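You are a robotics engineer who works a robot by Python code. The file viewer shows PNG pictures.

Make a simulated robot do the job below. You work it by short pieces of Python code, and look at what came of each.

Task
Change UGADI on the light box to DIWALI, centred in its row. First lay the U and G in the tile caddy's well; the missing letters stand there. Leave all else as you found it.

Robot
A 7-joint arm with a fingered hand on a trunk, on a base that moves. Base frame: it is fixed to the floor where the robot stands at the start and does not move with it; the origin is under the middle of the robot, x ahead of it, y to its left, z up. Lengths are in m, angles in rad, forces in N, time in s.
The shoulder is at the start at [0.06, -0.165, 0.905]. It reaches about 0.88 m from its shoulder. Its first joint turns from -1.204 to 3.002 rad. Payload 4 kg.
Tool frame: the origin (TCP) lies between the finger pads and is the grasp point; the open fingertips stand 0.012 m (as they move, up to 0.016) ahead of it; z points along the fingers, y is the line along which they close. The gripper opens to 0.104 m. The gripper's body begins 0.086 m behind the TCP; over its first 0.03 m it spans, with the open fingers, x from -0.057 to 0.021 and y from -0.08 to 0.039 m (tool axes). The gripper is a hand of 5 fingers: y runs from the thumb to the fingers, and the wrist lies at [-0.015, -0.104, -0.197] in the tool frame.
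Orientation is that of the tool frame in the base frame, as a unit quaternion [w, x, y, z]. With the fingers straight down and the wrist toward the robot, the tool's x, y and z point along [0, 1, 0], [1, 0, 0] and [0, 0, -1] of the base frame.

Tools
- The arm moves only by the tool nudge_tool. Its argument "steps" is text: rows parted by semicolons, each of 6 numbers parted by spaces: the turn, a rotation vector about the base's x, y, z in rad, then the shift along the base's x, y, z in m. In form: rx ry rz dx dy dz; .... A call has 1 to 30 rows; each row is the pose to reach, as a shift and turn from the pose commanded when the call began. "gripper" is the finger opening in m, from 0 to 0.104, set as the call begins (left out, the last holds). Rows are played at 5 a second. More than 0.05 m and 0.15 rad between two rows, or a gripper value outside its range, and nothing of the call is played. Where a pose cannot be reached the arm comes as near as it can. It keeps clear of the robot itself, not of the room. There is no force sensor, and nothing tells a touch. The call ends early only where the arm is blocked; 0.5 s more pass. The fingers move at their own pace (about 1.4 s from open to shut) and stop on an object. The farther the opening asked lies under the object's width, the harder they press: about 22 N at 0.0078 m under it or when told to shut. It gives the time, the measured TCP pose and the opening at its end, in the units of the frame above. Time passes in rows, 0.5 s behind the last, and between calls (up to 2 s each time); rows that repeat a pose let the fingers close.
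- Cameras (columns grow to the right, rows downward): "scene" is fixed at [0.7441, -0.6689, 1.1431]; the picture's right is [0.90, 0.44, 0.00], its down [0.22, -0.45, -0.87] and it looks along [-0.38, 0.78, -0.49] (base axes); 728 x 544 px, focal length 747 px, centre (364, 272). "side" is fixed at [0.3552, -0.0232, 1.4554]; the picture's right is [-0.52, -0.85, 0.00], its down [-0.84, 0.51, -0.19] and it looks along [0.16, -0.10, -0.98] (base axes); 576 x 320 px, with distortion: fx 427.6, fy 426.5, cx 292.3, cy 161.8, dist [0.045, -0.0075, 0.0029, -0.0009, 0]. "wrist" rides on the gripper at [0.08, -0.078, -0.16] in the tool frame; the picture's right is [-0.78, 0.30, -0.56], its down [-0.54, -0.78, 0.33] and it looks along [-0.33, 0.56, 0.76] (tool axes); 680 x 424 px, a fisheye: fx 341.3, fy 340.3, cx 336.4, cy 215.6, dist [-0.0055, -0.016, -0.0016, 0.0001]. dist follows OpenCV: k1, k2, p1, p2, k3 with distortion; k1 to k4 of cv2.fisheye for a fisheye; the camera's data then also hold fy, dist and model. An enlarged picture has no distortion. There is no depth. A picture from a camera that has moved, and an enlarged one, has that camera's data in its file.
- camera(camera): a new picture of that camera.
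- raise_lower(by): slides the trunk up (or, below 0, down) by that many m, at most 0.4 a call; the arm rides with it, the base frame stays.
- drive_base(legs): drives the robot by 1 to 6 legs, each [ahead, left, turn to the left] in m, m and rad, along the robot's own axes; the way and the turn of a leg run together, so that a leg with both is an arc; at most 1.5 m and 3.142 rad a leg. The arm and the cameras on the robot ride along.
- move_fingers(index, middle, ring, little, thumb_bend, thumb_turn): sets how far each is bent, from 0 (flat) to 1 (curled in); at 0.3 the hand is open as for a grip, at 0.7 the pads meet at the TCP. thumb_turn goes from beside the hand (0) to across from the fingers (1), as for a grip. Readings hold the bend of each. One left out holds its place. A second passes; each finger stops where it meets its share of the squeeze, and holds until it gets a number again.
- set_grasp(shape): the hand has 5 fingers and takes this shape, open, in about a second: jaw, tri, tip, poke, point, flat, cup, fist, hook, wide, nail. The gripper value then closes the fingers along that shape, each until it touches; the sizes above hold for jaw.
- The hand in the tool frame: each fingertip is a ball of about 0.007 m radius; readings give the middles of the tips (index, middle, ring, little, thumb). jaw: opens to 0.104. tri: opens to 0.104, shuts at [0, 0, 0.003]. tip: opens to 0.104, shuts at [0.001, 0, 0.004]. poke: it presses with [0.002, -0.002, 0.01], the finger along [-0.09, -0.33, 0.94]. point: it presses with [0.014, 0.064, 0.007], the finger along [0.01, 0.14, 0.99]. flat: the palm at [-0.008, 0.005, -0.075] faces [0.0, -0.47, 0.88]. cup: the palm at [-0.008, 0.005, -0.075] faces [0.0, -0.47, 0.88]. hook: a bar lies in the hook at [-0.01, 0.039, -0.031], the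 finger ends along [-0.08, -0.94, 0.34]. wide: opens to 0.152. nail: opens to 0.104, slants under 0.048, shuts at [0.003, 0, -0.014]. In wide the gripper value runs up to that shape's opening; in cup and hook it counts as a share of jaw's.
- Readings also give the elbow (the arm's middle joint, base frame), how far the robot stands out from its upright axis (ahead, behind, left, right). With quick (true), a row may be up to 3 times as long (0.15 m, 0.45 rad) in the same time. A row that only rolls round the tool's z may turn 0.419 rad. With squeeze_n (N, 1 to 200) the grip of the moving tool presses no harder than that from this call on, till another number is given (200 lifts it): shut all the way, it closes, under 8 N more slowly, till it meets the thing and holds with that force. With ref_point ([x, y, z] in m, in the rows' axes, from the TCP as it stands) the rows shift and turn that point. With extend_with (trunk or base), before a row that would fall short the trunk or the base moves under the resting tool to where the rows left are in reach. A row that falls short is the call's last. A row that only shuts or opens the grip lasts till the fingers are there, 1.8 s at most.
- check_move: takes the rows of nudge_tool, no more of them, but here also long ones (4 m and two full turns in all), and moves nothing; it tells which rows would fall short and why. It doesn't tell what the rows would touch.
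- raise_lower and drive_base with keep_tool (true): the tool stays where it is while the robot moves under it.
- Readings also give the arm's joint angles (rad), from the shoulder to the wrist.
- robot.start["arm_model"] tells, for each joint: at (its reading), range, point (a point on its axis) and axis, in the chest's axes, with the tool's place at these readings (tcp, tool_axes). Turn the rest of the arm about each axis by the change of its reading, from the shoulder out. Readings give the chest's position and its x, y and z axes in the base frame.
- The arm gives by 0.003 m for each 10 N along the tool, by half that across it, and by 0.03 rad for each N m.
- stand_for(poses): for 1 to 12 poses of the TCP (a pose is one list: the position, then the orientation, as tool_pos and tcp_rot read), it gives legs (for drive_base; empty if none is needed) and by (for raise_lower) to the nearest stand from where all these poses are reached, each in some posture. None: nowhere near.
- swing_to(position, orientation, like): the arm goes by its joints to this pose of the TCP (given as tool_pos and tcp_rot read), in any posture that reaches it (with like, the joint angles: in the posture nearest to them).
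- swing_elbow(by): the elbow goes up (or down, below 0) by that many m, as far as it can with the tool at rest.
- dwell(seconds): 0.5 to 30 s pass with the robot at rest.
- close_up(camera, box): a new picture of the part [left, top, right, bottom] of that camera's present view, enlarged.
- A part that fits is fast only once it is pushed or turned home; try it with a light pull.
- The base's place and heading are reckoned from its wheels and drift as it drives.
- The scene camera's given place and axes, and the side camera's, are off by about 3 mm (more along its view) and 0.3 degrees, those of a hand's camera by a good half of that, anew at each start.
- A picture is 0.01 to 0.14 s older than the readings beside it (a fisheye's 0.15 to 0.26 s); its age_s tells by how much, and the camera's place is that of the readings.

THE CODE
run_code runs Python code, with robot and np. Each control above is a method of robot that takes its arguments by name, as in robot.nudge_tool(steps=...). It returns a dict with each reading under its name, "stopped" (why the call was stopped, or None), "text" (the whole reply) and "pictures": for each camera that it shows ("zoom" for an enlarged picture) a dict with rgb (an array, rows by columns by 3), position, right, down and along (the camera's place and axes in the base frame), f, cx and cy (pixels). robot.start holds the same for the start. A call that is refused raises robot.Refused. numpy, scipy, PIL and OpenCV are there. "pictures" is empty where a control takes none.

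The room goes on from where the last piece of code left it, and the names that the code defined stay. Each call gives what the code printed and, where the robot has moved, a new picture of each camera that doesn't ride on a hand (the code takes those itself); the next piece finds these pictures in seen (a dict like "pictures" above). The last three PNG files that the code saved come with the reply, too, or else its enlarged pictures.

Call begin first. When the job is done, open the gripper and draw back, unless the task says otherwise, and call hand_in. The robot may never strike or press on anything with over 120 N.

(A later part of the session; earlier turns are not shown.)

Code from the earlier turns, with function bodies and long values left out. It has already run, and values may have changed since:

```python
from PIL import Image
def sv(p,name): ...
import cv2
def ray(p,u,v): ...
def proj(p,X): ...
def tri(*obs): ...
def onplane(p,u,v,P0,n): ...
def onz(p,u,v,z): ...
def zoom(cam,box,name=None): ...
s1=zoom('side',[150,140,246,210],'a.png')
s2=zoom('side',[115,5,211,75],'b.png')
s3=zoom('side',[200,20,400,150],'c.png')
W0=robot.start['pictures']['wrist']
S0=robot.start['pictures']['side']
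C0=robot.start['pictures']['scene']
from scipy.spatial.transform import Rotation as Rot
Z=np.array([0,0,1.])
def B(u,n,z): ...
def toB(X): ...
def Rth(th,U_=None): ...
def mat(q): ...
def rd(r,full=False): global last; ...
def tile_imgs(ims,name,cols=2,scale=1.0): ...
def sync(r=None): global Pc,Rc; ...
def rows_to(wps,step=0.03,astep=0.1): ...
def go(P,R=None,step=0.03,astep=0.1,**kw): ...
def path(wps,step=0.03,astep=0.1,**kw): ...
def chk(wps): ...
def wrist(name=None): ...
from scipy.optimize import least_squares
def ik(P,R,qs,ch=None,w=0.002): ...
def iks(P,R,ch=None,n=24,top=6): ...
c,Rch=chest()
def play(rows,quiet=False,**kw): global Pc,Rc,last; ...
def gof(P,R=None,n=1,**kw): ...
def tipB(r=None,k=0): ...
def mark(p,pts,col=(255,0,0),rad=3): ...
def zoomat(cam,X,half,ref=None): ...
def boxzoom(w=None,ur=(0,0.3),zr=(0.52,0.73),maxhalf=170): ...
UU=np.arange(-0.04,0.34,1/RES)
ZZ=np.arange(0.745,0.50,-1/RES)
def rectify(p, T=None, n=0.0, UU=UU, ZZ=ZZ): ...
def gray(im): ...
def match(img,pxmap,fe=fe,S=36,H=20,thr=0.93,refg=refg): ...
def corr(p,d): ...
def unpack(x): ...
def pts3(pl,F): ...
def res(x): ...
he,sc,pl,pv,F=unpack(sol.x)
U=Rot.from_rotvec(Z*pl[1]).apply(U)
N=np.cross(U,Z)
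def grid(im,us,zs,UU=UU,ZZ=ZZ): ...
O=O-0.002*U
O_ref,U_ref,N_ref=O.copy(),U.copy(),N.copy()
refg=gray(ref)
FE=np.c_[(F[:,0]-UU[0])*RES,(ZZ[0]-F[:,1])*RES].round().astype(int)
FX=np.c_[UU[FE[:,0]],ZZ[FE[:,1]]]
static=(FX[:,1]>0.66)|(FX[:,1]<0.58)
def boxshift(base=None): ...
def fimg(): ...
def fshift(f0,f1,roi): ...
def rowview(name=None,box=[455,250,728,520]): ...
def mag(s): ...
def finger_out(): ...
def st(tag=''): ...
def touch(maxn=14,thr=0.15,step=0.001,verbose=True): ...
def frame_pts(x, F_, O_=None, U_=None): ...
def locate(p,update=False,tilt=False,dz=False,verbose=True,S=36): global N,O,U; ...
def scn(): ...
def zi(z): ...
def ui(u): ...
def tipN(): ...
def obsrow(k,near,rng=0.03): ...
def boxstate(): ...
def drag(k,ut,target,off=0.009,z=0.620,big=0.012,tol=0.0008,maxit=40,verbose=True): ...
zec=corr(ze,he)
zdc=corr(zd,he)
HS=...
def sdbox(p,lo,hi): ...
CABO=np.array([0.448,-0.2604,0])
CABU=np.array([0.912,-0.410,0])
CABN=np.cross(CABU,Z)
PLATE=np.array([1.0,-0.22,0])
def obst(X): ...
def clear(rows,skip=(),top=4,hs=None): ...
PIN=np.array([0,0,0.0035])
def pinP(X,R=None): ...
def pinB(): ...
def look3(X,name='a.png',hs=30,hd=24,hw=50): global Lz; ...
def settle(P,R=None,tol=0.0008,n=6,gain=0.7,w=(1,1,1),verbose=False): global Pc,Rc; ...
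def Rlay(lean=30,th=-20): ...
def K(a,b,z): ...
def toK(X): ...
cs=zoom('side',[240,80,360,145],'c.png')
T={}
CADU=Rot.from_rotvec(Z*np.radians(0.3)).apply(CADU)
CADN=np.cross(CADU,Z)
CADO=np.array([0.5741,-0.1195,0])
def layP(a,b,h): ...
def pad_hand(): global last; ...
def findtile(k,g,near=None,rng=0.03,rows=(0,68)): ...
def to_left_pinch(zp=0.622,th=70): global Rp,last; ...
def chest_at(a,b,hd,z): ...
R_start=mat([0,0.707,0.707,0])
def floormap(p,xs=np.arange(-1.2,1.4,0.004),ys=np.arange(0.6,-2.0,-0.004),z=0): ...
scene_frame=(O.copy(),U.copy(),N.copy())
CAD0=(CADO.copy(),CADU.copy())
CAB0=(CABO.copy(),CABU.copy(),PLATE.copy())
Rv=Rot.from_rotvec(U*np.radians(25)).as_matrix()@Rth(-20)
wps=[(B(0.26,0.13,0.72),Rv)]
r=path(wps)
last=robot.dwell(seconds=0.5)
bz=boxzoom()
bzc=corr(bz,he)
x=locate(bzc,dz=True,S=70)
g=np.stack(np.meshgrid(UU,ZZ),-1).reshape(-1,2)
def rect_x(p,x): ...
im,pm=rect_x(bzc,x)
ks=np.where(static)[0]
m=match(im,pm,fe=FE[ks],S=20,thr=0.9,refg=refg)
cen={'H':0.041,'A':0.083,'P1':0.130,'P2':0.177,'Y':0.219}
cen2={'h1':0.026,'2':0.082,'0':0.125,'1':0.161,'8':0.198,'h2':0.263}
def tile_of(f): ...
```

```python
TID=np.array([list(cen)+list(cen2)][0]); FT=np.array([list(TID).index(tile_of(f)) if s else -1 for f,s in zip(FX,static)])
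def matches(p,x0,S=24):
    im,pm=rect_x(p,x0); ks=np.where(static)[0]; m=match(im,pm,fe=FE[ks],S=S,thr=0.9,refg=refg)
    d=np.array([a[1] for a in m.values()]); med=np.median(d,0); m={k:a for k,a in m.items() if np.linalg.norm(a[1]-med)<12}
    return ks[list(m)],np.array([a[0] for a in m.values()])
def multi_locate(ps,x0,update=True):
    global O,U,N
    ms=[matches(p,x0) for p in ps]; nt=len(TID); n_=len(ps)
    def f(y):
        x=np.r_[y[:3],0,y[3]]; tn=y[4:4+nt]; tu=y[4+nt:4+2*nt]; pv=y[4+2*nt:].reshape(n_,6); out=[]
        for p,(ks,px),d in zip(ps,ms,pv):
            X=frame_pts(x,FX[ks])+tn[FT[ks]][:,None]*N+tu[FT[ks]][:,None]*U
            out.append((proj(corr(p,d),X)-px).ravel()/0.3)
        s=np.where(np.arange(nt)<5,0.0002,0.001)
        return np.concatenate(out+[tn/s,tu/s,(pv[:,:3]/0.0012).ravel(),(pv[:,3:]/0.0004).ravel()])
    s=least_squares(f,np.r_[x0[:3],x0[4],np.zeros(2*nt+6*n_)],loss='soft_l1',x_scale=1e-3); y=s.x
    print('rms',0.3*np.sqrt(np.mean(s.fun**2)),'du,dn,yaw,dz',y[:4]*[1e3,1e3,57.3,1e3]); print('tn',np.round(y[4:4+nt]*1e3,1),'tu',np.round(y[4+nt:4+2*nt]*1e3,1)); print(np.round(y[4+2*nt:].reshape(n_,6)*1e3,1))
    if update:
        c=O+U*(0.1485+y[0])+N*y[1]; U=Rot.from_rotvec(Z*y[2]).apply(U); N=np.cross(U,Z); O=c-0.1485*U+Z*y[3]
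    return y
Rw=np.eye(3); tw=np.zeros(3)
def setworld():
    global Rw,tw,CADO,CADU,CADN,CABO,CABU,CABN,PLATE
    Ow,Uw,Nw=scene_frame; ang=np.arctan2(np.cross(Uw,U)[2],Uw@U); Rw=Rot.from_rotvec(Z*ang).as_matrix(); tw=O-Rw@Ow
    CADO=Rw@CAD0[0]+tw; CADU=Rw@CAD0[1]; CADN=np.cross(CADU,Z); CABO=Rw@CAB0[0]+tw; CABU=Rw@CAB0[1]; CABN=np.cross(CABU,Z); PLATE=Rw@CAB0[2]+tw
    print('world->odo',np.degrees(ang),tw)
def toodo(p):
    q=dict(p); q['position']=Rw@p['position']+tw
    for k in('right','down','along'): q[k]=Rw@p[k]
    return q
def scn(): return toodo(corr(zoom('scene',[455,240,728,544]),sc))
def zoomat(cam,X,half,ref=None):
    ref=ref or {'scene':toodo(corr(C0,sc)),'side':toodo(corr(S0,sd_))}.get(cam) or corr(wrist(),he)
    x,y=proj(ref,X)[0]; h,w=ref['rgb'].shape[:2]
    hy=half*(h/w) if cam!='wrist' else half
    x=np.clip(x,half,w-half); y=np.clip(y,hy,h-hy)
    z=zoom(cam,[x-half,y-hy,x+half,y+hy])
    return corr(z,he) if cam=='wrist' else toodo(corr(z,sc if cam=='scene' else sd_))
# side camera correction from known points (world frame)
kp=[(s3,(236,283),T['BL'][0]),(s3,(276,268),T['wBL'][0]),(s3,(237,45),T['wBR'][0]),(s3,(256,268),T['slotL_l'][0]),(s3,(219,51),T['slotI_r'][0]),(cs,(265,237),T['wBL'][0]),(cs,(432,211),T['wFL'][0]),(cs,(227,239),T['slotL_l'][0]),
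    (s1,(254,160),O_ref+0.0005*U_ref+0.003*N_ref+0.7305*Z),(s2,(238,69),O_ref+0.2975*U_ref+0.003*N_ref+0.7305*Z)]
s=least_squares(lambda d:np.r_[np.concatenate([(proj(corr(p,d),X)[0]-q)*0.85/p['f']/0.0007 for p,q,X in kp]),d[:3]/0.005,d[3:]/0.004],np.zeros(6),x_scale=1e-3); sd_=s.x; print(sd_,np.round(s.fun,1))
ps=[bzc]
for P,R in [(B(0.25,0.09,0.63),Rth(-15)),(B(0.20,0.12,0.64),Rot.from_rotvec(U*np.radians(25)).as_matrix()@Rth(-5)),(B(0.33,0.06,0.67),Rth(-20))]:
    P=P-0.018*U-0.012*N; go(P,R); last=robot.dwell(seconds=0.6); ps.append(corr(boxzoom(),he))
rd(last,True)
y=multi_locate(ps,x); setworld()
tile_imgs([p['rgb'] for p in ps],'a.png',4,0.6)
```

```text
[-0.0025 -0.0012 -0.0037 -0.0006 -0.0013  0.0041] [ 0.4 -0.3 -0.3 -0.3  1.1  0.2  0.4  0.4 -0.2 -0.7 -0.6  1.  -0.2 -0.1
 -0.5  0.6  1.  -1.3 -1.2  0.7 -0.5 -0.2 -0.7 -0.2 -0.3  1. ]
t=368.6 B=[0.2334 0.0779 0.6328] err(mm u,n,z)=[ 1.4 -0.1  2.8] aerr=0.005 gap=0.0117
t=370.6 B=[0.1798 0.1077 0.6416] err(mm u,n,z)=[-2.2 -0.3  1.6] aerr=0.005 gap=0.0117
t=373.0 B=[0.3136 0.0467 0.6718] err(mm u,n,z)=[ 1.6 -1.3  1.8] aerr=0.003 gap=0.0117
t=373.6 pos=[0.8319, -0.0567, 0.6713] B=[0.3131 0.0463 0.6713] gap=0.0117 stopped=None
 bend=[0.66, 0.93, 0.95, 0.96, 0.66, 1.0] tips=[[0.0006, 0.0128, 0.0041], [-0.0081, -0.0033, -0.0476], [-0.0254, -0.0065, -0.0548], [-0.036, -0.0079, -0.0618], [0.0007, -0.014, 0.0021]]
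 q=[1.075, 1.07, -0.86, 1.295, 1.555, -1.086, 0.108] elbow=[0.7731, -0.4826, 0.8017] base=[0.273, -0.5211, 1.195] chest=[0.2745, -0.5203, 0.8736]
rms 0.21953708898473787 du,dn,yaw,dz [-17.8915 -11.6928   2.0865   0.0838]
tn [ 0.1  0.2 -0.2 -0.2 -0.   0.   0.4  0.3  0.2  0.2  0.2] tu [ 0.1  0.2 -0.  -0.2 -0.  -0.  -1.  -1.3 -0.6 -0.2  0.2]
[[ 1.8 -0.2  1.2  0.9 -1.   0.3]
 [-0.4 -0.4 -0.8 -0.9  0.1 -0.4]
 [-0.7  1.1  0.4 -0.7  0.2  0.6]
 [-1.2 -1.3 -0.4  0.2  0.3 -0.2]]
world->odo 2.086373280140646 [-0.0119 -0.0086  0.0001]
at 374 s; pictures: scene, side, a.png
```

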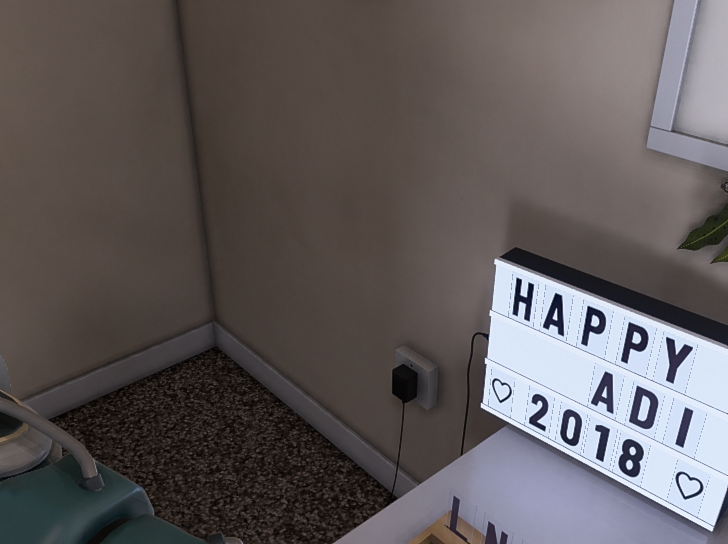

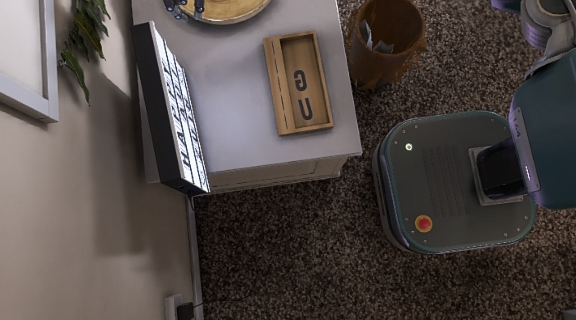

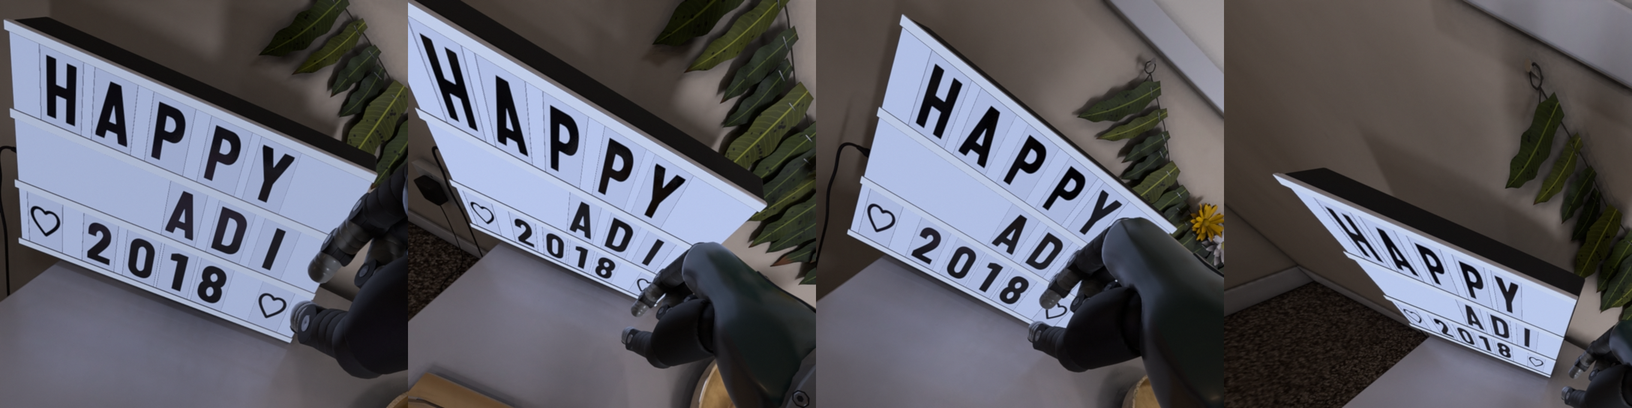

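```python
nt=len(TID); tu=y[4+nt:4+2*nt]; FX[static,0]+=tu[FT[static]]
ev=[]
for P,R in [(B(0.345,0.035,0.66),Rth(-22)),(B(0.30,0.075,0.585),Rot.from_rotvec(U*np.radians(20)).as_matrix()@Rth(-35))]:
    clear(rows_to([(P,R)])); go(P,R); last=robot.dwell(seconds=0.6)
    bzc=corr(boxzoom(),he); xx=locate(bzc,dz=True)
    ev.append((zoomat('wrist',B(0.297,0,0.654),16),zoomat('wrist',B(0.297,0,0.584),16),xx,bzc))
def overlay(p,polys,col=(255,0,0),im=None):
    im=p['rgb'].copy() if im is None else im
    for pl_ in polys:
        px=proj(p,pl_)-0.5
        cv2.polylines(im,[np.round(px*16).astype(np.int32)],False,col,1,cv2.LINE_AA,4)
    return im
tile_imgs([ev[0][0]['rgb'],ev[0][1]['rgb'],ev[1][0]['rgb'],ev[1][1]['rgb']],'a.png')
```

```text
clearance: [(('box', 'iDIP'), np.float64(0.039), 0), (('box', 'iPIP'), np.float64(0.039), 0), (('box', 'itip'), np.float64(0.043), 1), (('box', 'iMCP'), np.float64(0.051), 0)] of 2
t=374.4 B=[0.3458 0.0321 0.6619] err(mm u,n,z)=[ 0.8 -2.9  1.9] aerr=0.004 gap=0.0117
locate n=49 rms=0.46 du=0.39 dn=0.86 yaw=0.054 tilt=-0.00 dz=-0.30 | dn left 1.00 right 0.72
clearance: [(('statue', 'wrist'), np.float64(-0.011), 3), (('statue', 'palm2'), np.float64(0.008), 2), (('plate', 'lPIP'), np.float64(0.025), 4), (('plate', 'rPIP'), np.float64(0.03), 4)] of 5
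t=376.3 B=[0.2972 0.0741 0.5875] err(mm u,n,z)=[-2.8 -0.9  2.5] aerr=0.005 gap=0.0117
locate n=63 rms=0.25 du=-0.43 dn=0.83 yaw=0.039 tilt=0.00 dz=0.74 | dn left 0.93 right 0.73
at 377 s; pictures: scene, side, a.png
```

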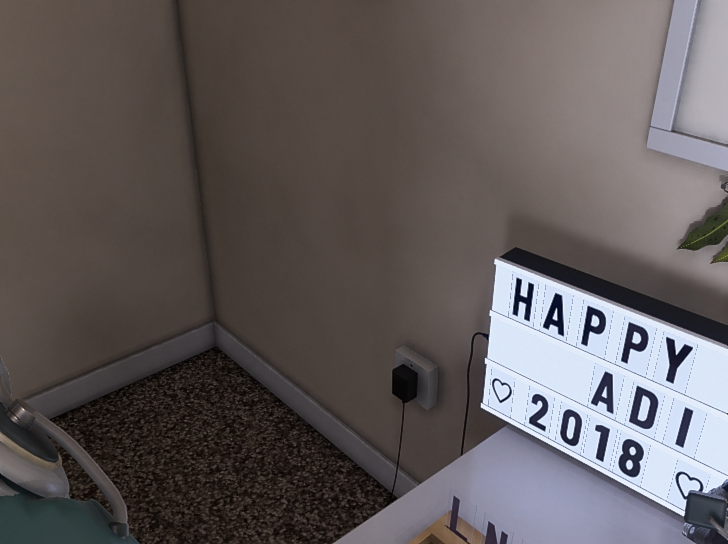

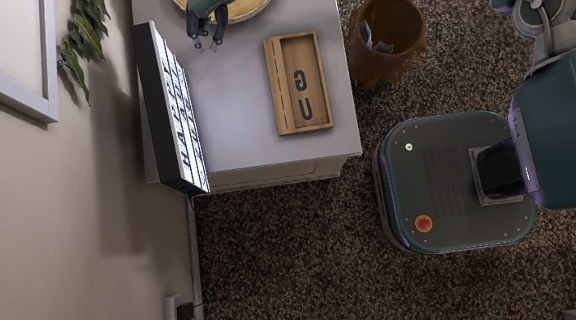

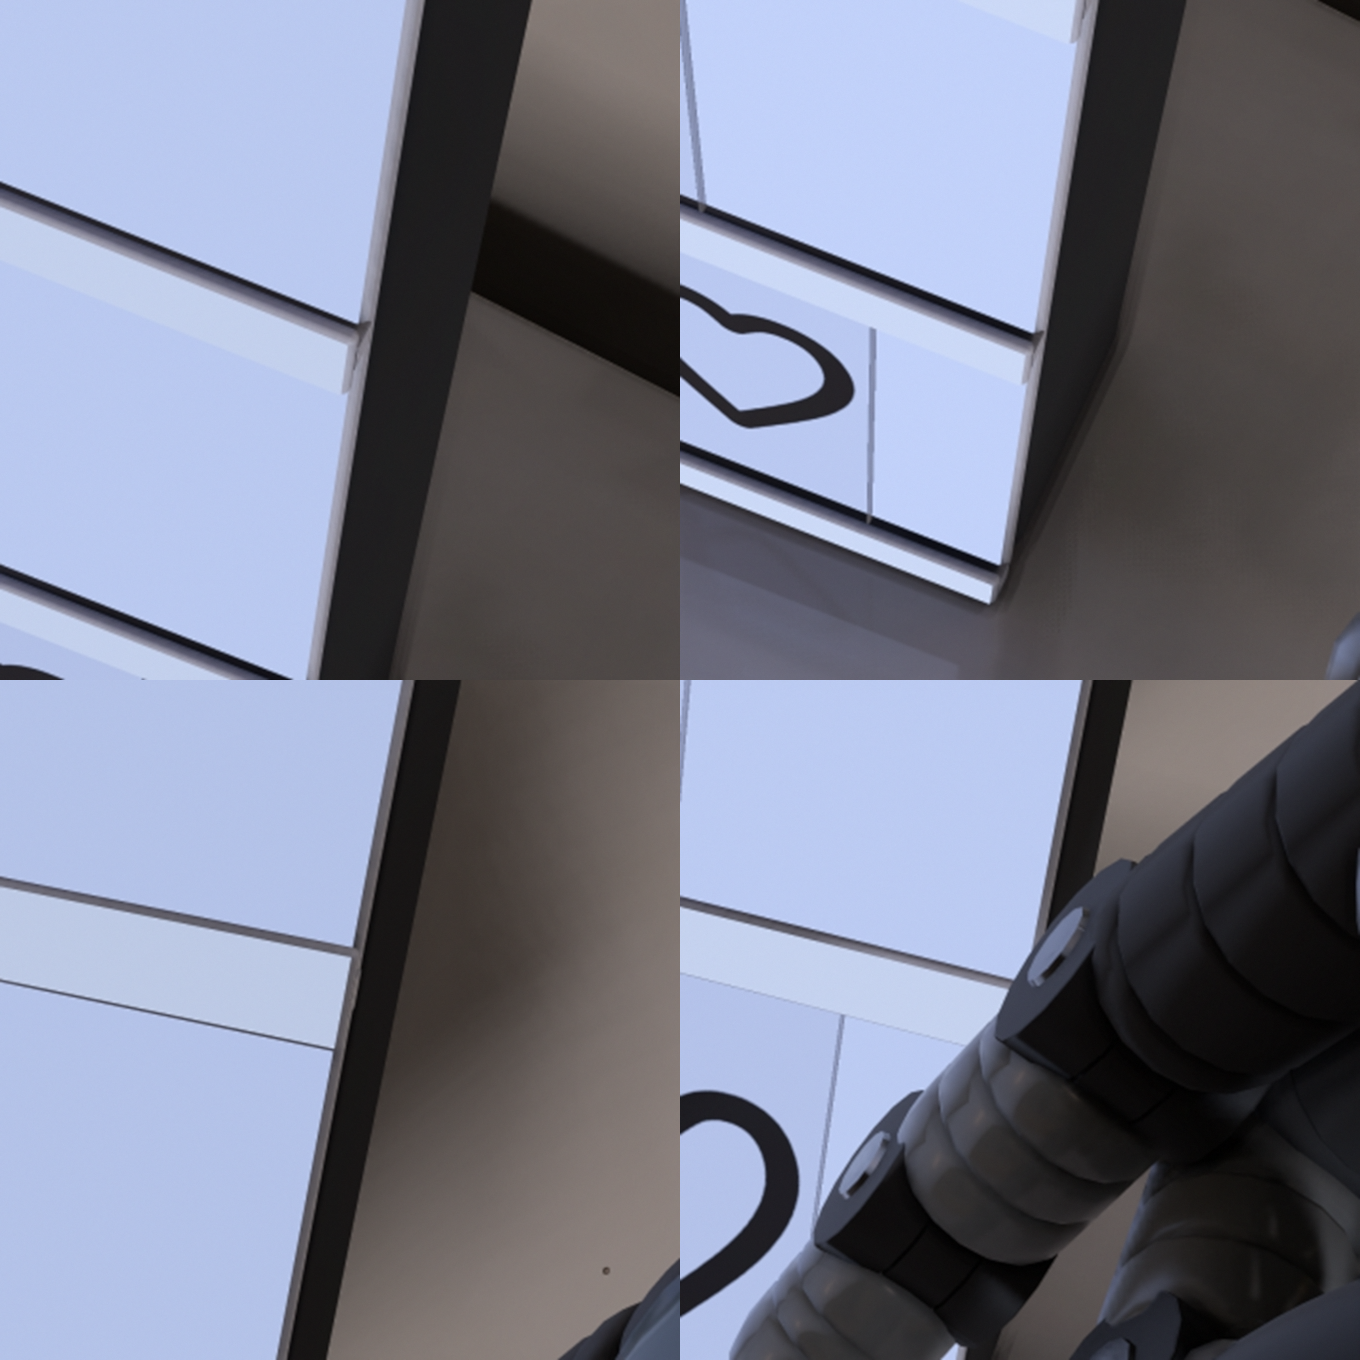

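```python
Plow,Rlow=Pc.copy(),Rc.copy()
go(Pc+0.11*Z-0.02*U,step=0.015); 
P=B(0.20,0.22,0.80); go(P,Rot.from_rotvec(Z*np.radians(-60)).as_matrix()@Rth(0)); last=robot.dwell(seconds=0.6)
w=wrist('b.png'); pz=zoomat('wrist',PLATE+0.56*Z,100); tile_imgs([c['rgb'] if isinstance(c,dict) else pz['rgb'],pz['rgb']],'a.png') if False else sv(pz,'a.png')
w0c=toodo(corr(W0,he)); x0,y0=proj(w0c,PLATE+0.56*Z)[0]
Image.fromarray(W0['rgb'][0:110,230:420]).resize((950,550),Image.BICUBIC).save('c.png')
```

```text
t=378.9 B=[0.2778 0.076  0.696 ] err(mm u,n,z)=[-2.2  1.   1. ] aerr=0.001 gap=0.0117
t=382.4 B=[0.1986 0.2176 0.8011] err(mm u,n,z)=[-1.4 -2.4  1.1] aerr=0.006 gap=0.0117
at 383 s; pictures: scene, side, b.png, a.png, c.png
```

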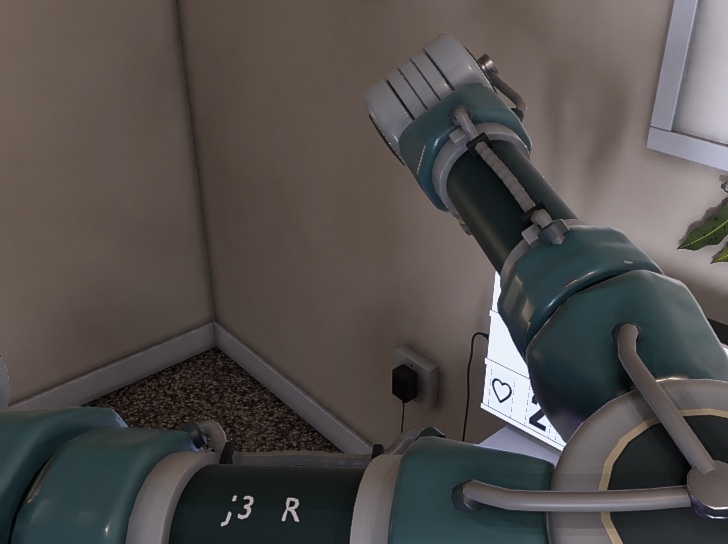

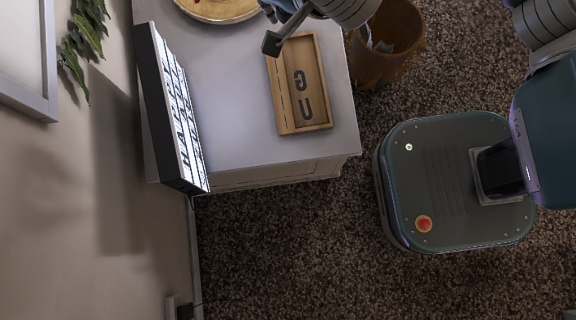

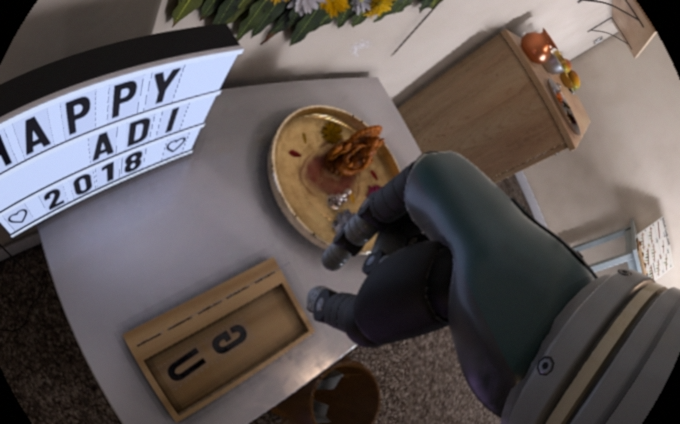

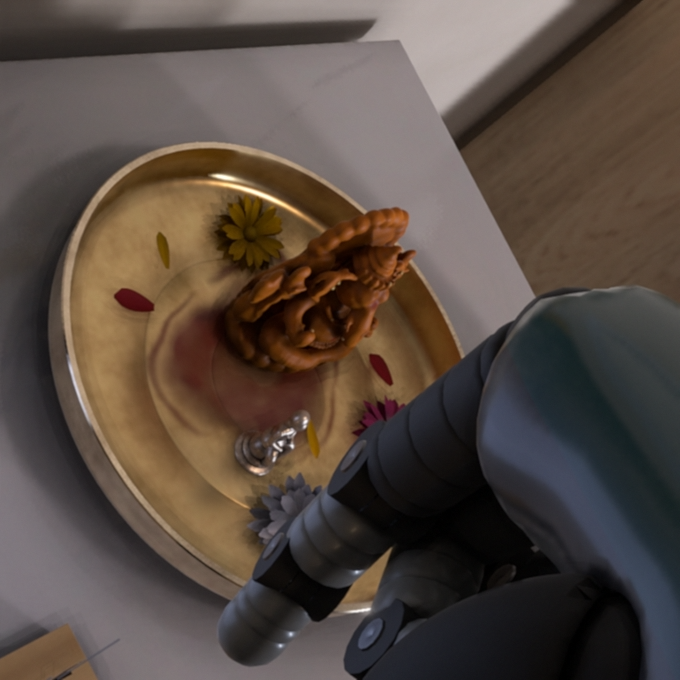

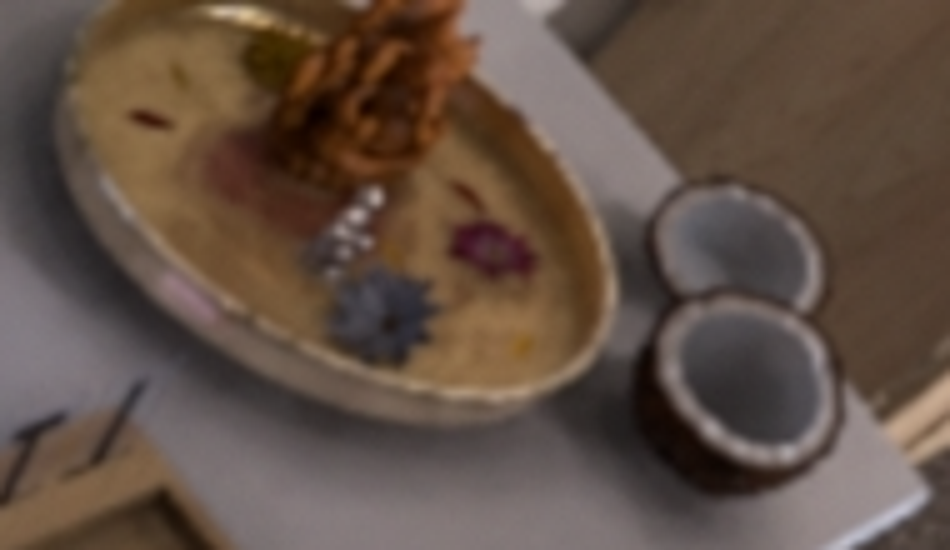

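```python
sb=onz(pz,292,330,0.518); print('statue base',sb,toB(sb))
o,d=ray(pz,395,212)
for z in (0.60,0.62,0.64,0.66,0.68): X=onz(pz,395,212,z); print(z,X,np.linalg.norm((X-sb)[:2]))
print('plate rim',[onz(pz,*q,0.54) for q in [(62,320),(200,145),(460,350),(230,590)]],PLATE)
print('low wrist',Plow+Rlow@np.array([-0.015,-0.104,-0.197]))
def own(p,xx):
    # express picture in the nominal box frame, using its own box fit
    Uy=Rot.from_rotvec(Z*xx[2]).apply(U); c=O+U*(0.1485+xx[0])+N*xx[1]+Z*xx[4]; Rz=Rot.from_rotvec(-Z*xx[2]).as_matrix(); c0=O+0.1485*U
    q=dict(p); q['position']=Rz@(p['position']-c)+c0
    for k in('right','down','along'): q[k]=Rz@p[k]
    return q
a0,b0=own(ev[0][0],ev[0][2]),own(ev[0][1],ev[0][2]); a1,b1=own(ev[1][0],ev[1][2]),own(ev[1][1],ev[1][2])
for nm,o1,o2 in [('upper lip front top',(a0,349,344),(a1,352,277)),('upper lip front bottom',(a0,342,394),(a1,335,369))]:
    X,e=tri(o1,o2); print(nm,toB(X),e)
print('cam',toB(a0['position']),toB(a1['position']))
for nm,p,q in [('web/face corner upper',a0,(358,324)),('lip back top',a0,(355,334)),('face edge',a0,(404,0)),('face edge',a0,(308,678)),('web/face corner lower',b0,(354,332)),('lower lip front top',b0,(348,355)),('lower lip front bottom',b0,(343,385))]:
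    print(nm,[np.round(toB(onplane(p,*q,B(0,n,0),N)),4) for n in (-0.001,0.003)])
```

```text
statue base [ 1.0341 -0.171   0.518 ] [0.5537 0.1228 0.5179]
0.6 [ 1.0748 -0.1589  0.6   ] 0.04242850791167705
0.62 [ 1.0467 -0.1563  0.62  ] 0.01933496823918932
0.64 [ 1.0186 -0.1538  0.64  ] 0.02322290485166796
0.66 [ 0.9905 -0.1513  0.66  ] 0.047922491821990154
0.68 [ 0.9624 -0.1487  0.68  ] 0.07513738573338667
plate rim [array([ 0.8949, -0.0808,  0.54  ]), array([ 1.0571, -0.0558,  0.54  ]), array([ 1.1159, -0.2587,  0.54  ]), array([ 0.855 , -0.2316,  0.54  ])] [ 0.9954 -0.192   0.0001]
low wrist [ 0.8837 -0.2365  0.6931]
upper lip front top [0.2982 0.0028 0.6599] [0.0002, 0.0002]
upper lip front bottom [0.2982 0.0029 0.6523] [0.0002, 0.0002]
cam [0.3293 0.1106 0.8369] [0.3217 0.2071 0.7251]
web/face corner upper [array([ 0.2977, -0.001 ,  0.6572]), array([0.2989, 0.003 , 0.6637])]
lip back top [array([ 0.2976, -0.001 ,  0.6556]), array([0.2988, 0.003 , 0.6621])]
face edge [array([ 0.2976, -0.001 ,  0.699 ]), array([0.2988, 0.003 , 0.7039])]
face edge [array([ 0.298 , -0.001 ,  0.5877]), array([0.2991, 0.003 , 0.5967])]
web/face corner lower [array([ 0.2978, -0.001 ,  0.5864]), array([0.2989, 0.003 , 0.5953])]
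lower lip front top [array([ 0.2975, -0.001 ,  0.5802]), array([0.2986, 0.003 , 0.5894])]
lower lip front bottom [array([ 0.2974, -0.001 ,  0.5721]), array([0.2985, 0.003 , 0.5815])]
at 383 s; pictures: none, as the robot has not moved
```

```python
STAT0=Rw.T@(np.array([1.035,-0.165,0])-tw)
def obst(X):
    c=np.array([(X-CABO)@CABU,(X-CABO)@CABN,X[2]]); k=np.array([(X-CADO)@CADU,(X-CADO)@CADN,X[2]]); rp=np.linalg.norm((X-PLATE)[:2]); rs=np.linalg.norm((X-Rw@STAT0-tw)[:2])
    return dict(box=sdbox(toB(X),(0,-0.045,0.51),(0.298,0.003,0.731)),cab=sdbox(c,(0,-0.49,0),(0.8,0,0.511)),wall=c[1]+0.49-(0.03 if X[2]>0.7 else 0),
      caddy=sdbox(k,(0,0,0.5),(0.235,0.125,0.529)),tiles=sdbox(k,(0.010,0.015,0.5),(0.226,0.021,0.583)),plate=max(rp-0.16,X[2]-0.56),statue=max(rs-0.055,X[2]-0.645))
def clear(rows,skip=(),top=3,hs=None,need=0.008):
    best={}
    for i,(P,R) in enumerate(rows):
        for nm,v,rad in (hs or HS):
            for o,d in obst(P+R@np.array(v)).items():
                if o in skip: continue
                if (o,nm) not in best or d-rad<best[(o,nm)][0]: best[(o,nm)]=(d-rad,i)
    srt=sorted(best.items(),key=lambda x:x[1][0])
    print('clearance:',[(k,round(float(v[0]),3),v[1]) for k,v in srt[:top]],'of',len(rows))
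    if srt[0][1][0]<need: raise RuntimeError('too close')
def safe(wps,skip=(),hs=None,need=0.008,**kw):
    clear(rows_to(wps),skip=skip,hs=hs,need=need); return path(wps,**kw)
Uo=Rot.from_rotvec(Z*np.radians(-0.426)).apply(U_ref); No=np.cross(Uo,Z); Oo=O_ref-0.0021*N_ref-0.001*U_ref
ns=np.arange(-0.008,0.008,0.00002); 
def profile(p,zc):
    zs=np.arange(zc+0.008,zc-0.008,-0.00002); g_=np.stack(np.meshgrid(ns,zs),-1).reshape(-1,2)
    px=(proj(p,Oo+0.0008*Uo+g_[:,:1]*No+g_[:,1:]*Z)-0.5).reshape(len(zs),len(ns),2).astype(np.float32)
    im=cv2.remap(p['rgb'],px[...,0],px[...,1],cv2.INTER_CUBIC); im=(255*(im/255.)**0.6).astype(np.uint8)
    for n in np.arange(-0.007,0.008,0.001): x=int((n-ns[0])/0.00002); cv2.line(im,(x,0),(x,15),(255,0,0)); cv2.putText(im,f'{n*1e3:.0f}',(x-5,30),0,0.45,(255,0,0))
    for z in np.arange(zc-0.007,zc+0.008,0.001): y_=int((zs[0]-z)/0.00002); cv2.line(im,(0,y_),(15,y_),(255,0,0)); cv2.putText(im,f'{z*1e3:.0f}',(18,y_+4),0,0.45,(255,0,0))
    return im
tile_imgs([profile(zec,0.656),profile(zdc,0.585)],'a.png')
```

```text
at 383 s; pictures: a.png
```

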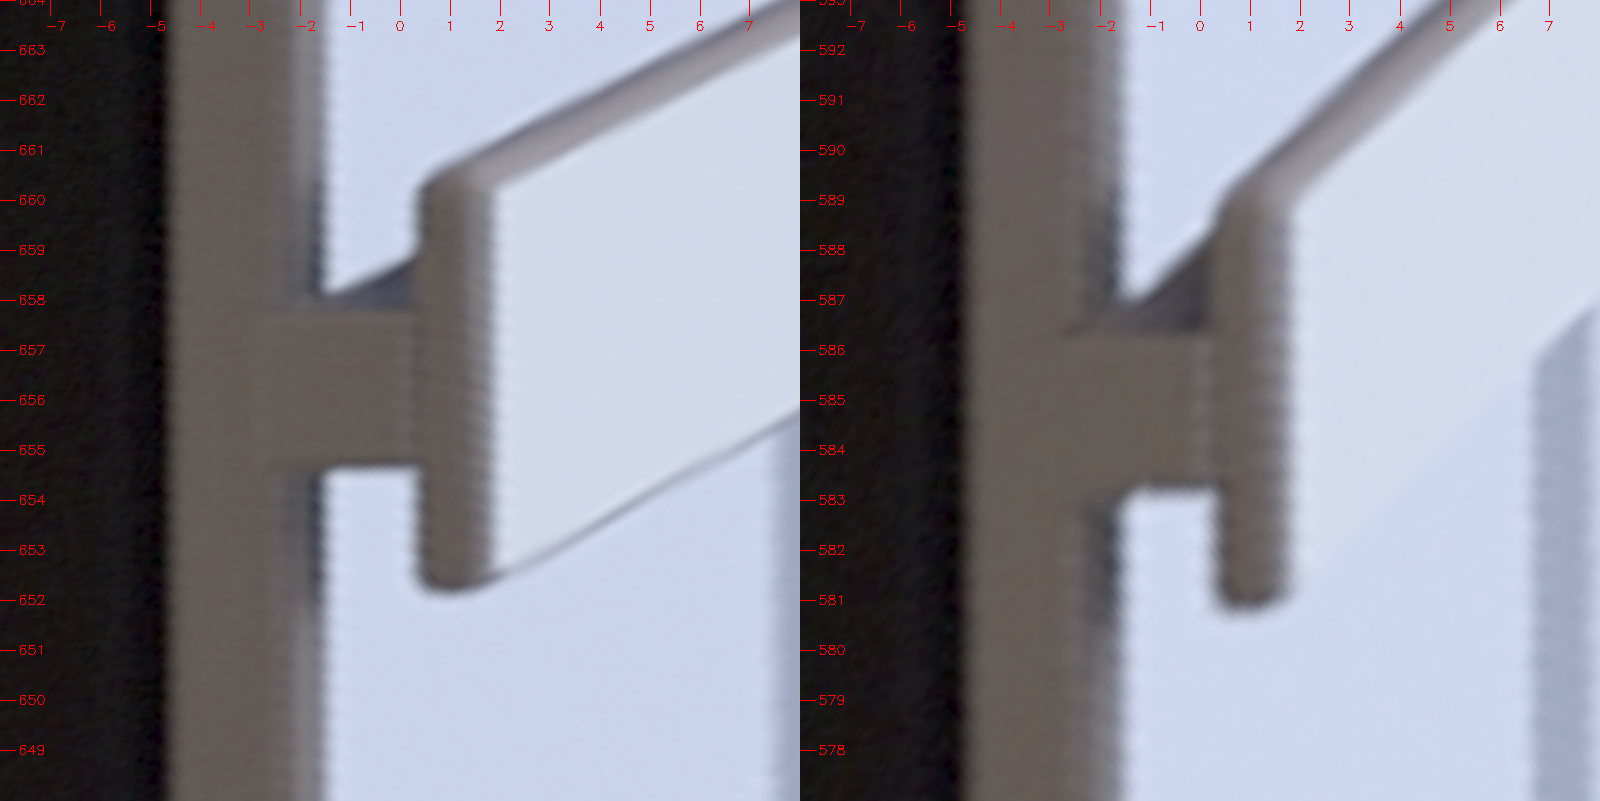

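```python
SL=[0.0281+0.04483*i for i in range(5)]
def Rpick(th=-20,lean=-3): return Rot.from_rotvec(CADU*np.radians(lean)).as_matrix()@Rth(th,CADU)
def caddy_lines():
    L=[[K(0.008,0.0375,0.5288),K(0.2267,0.0375,0.5288),K(0.2267,0.1167,0.5288),K(0.008,0.1167,0.5288),K(0.008,0.0375,0.5288)]]
    for s in SL: L.append([K(s-0.018,0.0188,0.5288),K(s+0.018,0.0188,0.5288),K(s+0.018,0.0212,0.5288),K(s-0.018,0.0212,0.5288),K(s-0.018,0.0188,0.5288)])
    return L
Rk=Rpick()
sync(); wps=[(B(0.22,0.19,0.72),Rk),(pinP(K(SL[2]+0.011,0.0172,0.62),Rk),Rk)]
chk(wps); safe(wps); last=robot.dwell(seconds=0.6); rd(last,True)
za=zoomat('wrist',K(0.10,0.03,0.545),75); Image.fromarray(overlay(za,caddy_lines())).save('a.png')
zs=zoomat('side',K(0.10,0.03,0.545),50); Image.fromarray(overlay(zs,caddy_lines())).save('b.png')
```

```text
every row is in reach
fingertips at the last pose, as now bent (base frame): [[0.684, -0.156, 0.619], [0.705, -0.176, 0.666], [0.721, -0.186, 0.667], [0.732, -0.191, 0.67], [0.677, -0.181, 0.621]]
clearance: [(('tiles', 'itip'), 0.029, 14), (('tiles', 'ttip'), 0.031, 14), (('tiles', 'rPIP'), 0.043, 14)] of 15
t=386.5 B=[0.2133 0.2126 0.6228] err(mm u,n,z)=[ 0.   3.2 -0.5] aerr=0.009 gap=0.0117
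t=387.1 pos=[0.6821, -0.1696, 0.6233] B=[0.2133 0.2124 0.6232] gap=0.0117 stopped=None
 bend=[0.66, 0.93, 0.95, 0.96, 0.66, 1.0] tips=[[0.0006, 0.0128, 0.0041], [-0.0081, -0.0033, -0.0476], [-0.0254, -0.0065, -0.0548], [-0.036, -0.0079, -0.0618], [0.0007, -0.014, 0.0021]]
 q=[1.494, 1.471, -1.686, 2.073, 1.351, -0.735, 0.759] elbow=[0.7784, -0.5995, 0.8628] base=[0.273, -0.5211, 1.195] chest=[0.2725, -0.5207, 0.8706]
at 387 s; pictures: scene, side, a.png, b.png
```

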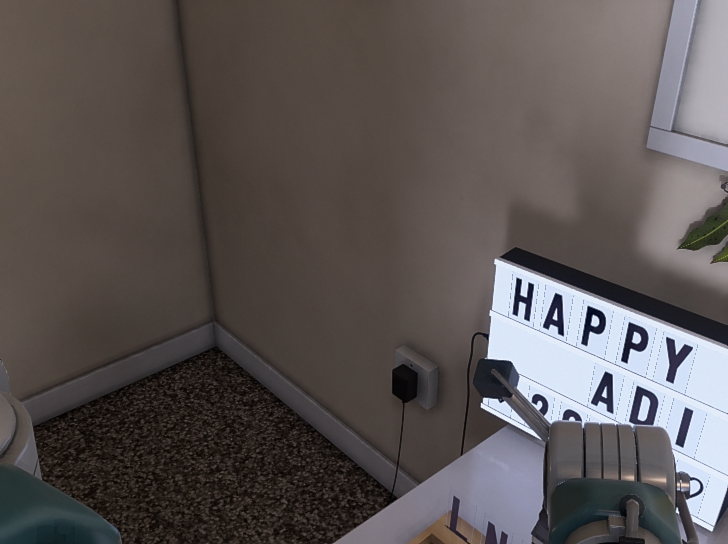

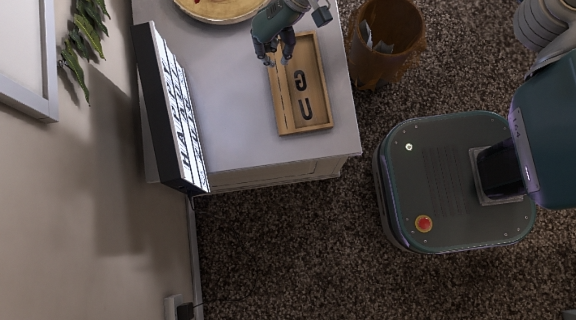

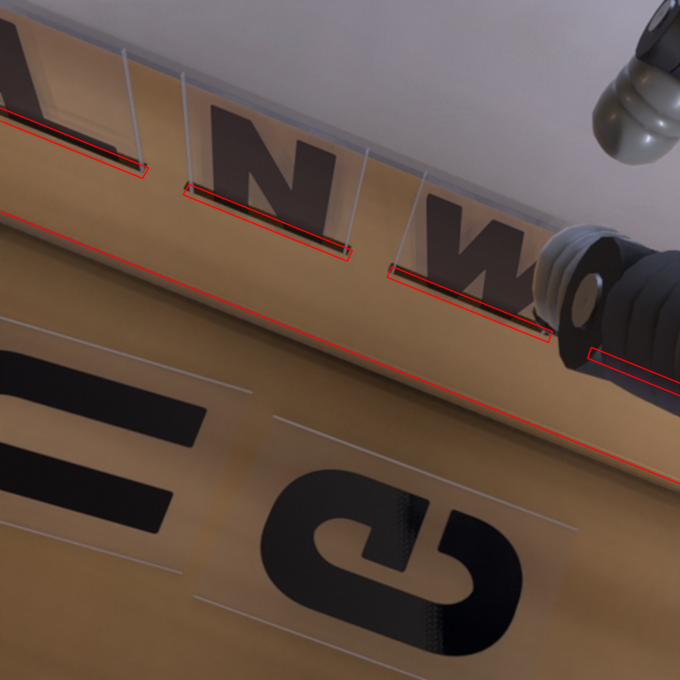

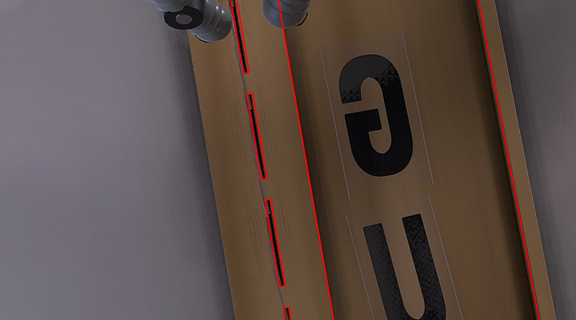

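```python
p1,p2,p3=[onz(za,*q,0.5163) for q in [(273,416),(577,530),(194,596)]]; print(np.linalg.norm(p2-p1),np.linalg.norm(p3-p1))
print('W top left',toK(onz(za,425,172,0.583)),'slot',toK(onz(za,390,268,0.5288)),toK(onz(za,551,334,0.5288)))
def pick_approach(a,b=0.0167,z=0.569,R=None):
    R=Rk if R is None else R
    go(pinP(K(a,b,0.60),R),R,quiet=True); print(settle(pinP(K(a,b,0.598),R),R,tol=0.0012))
    go(pinP(K(a,b,z+0.001),R),R,step=0.006,quiet=True); print(settle(pinP(K(a,b,z),R),R,tol=0.001,w=(1,1,0.7)))
    print('pinch at',toK(np.array(last['tool_pos'])+mat(last['tcp_rot'])@PIN))
pick_approach(SL[2]+0.011)
X=K(SL[2],0.017,0.56); tile_imgs([zoomat('wrist',X,50)['rgb'],zoomat('side',X,24)['rgb']],'a.png')
```

```text
0.06613165459954401 0.034180869300039225
W top left [0.1001 0.0156 0.5829] slot [0.0995 0.0192 0.5287] [0.1357 0.0194 0.5287]
[ 0.3 -0.6 -0.2]
[ 0.2 -0.7 -1. ]
pinch at [0.1286 0.0174 0.57  ]
at 390 s; pictures: scene, side, a.png
```

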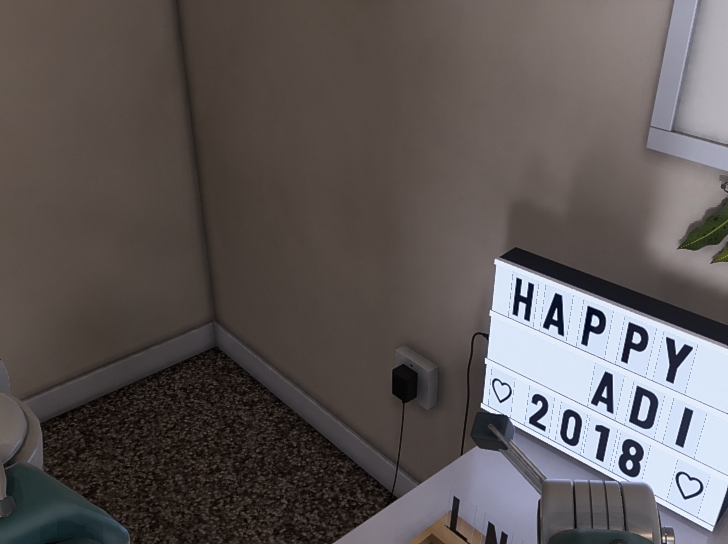

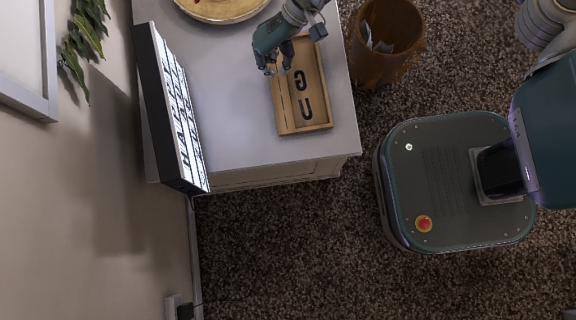

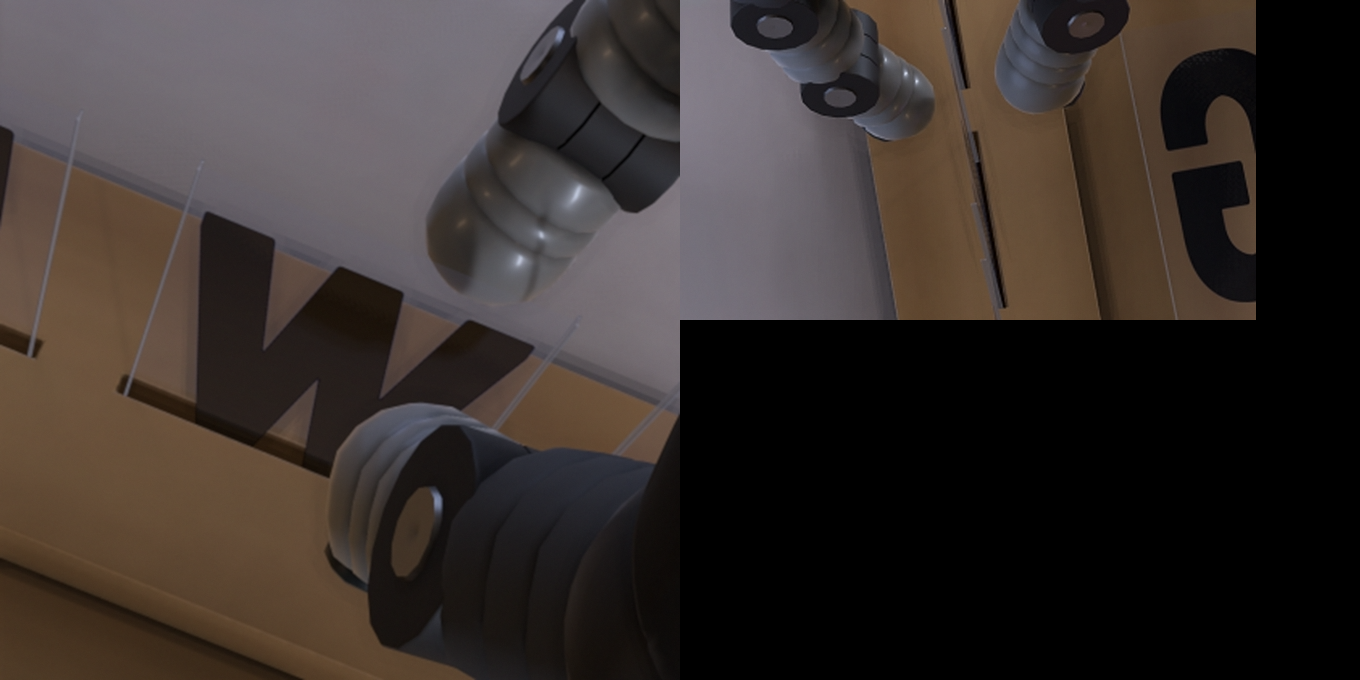

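```python
def close_pinch(sq=6):
    global last
    robot.nudge_tool(steps='0 0 0 0 0 0;0 0 0 0 0 0',gripper=0.0,squeeze_n=sq); last=robot.dwell(seconds=2.5); print(last['fingertips'][0],last['fingertips'][4],last['finger_gap'])
close_pinch()
i0=zoomat('wrist',X,50); i1=zoomat('side',X,24)
go(Pc+0.02*Z-0.001*CADN,step=0.003); go(Pc+0.06*Z,step=0.012); last=robot.dwell(seconds=1); print(last['fingertips'][0],last['fingertips'][4])
def handzoom(half=52):
    c=np.array(last['tool_pos'])+mat(last['tcp_rot'])@(PIN+np.array([0.014,0,0.008])); return zoomat('wrist',c,half)
hz=handzoom(); sv(hz,'b.png')
tile_imgs([i0['rgb'],i1['rgb']],'a.png')
```

```text
[0.0012, 0.0057, 0.0039] [0.0, -0.0062, 0.0035] 0.0
t=395.7 B=[0.2128 0.2084 0.5923] err(mm u,n,z)=[-0.4 -0.2 -1. ] aerr=0.000 gap=0.0
t=397.1 B=[0.2127 0.2099 0.6529] err(mm u,n,z)=[-0.5  1.3 -0.4] aerr=0.000 gap=0.0
[0.0012, 0.0057, 0.0039] [0.0, -0.0062, 0.0035]
at 398 s; pictures: scene, side, b.png, a.png
```

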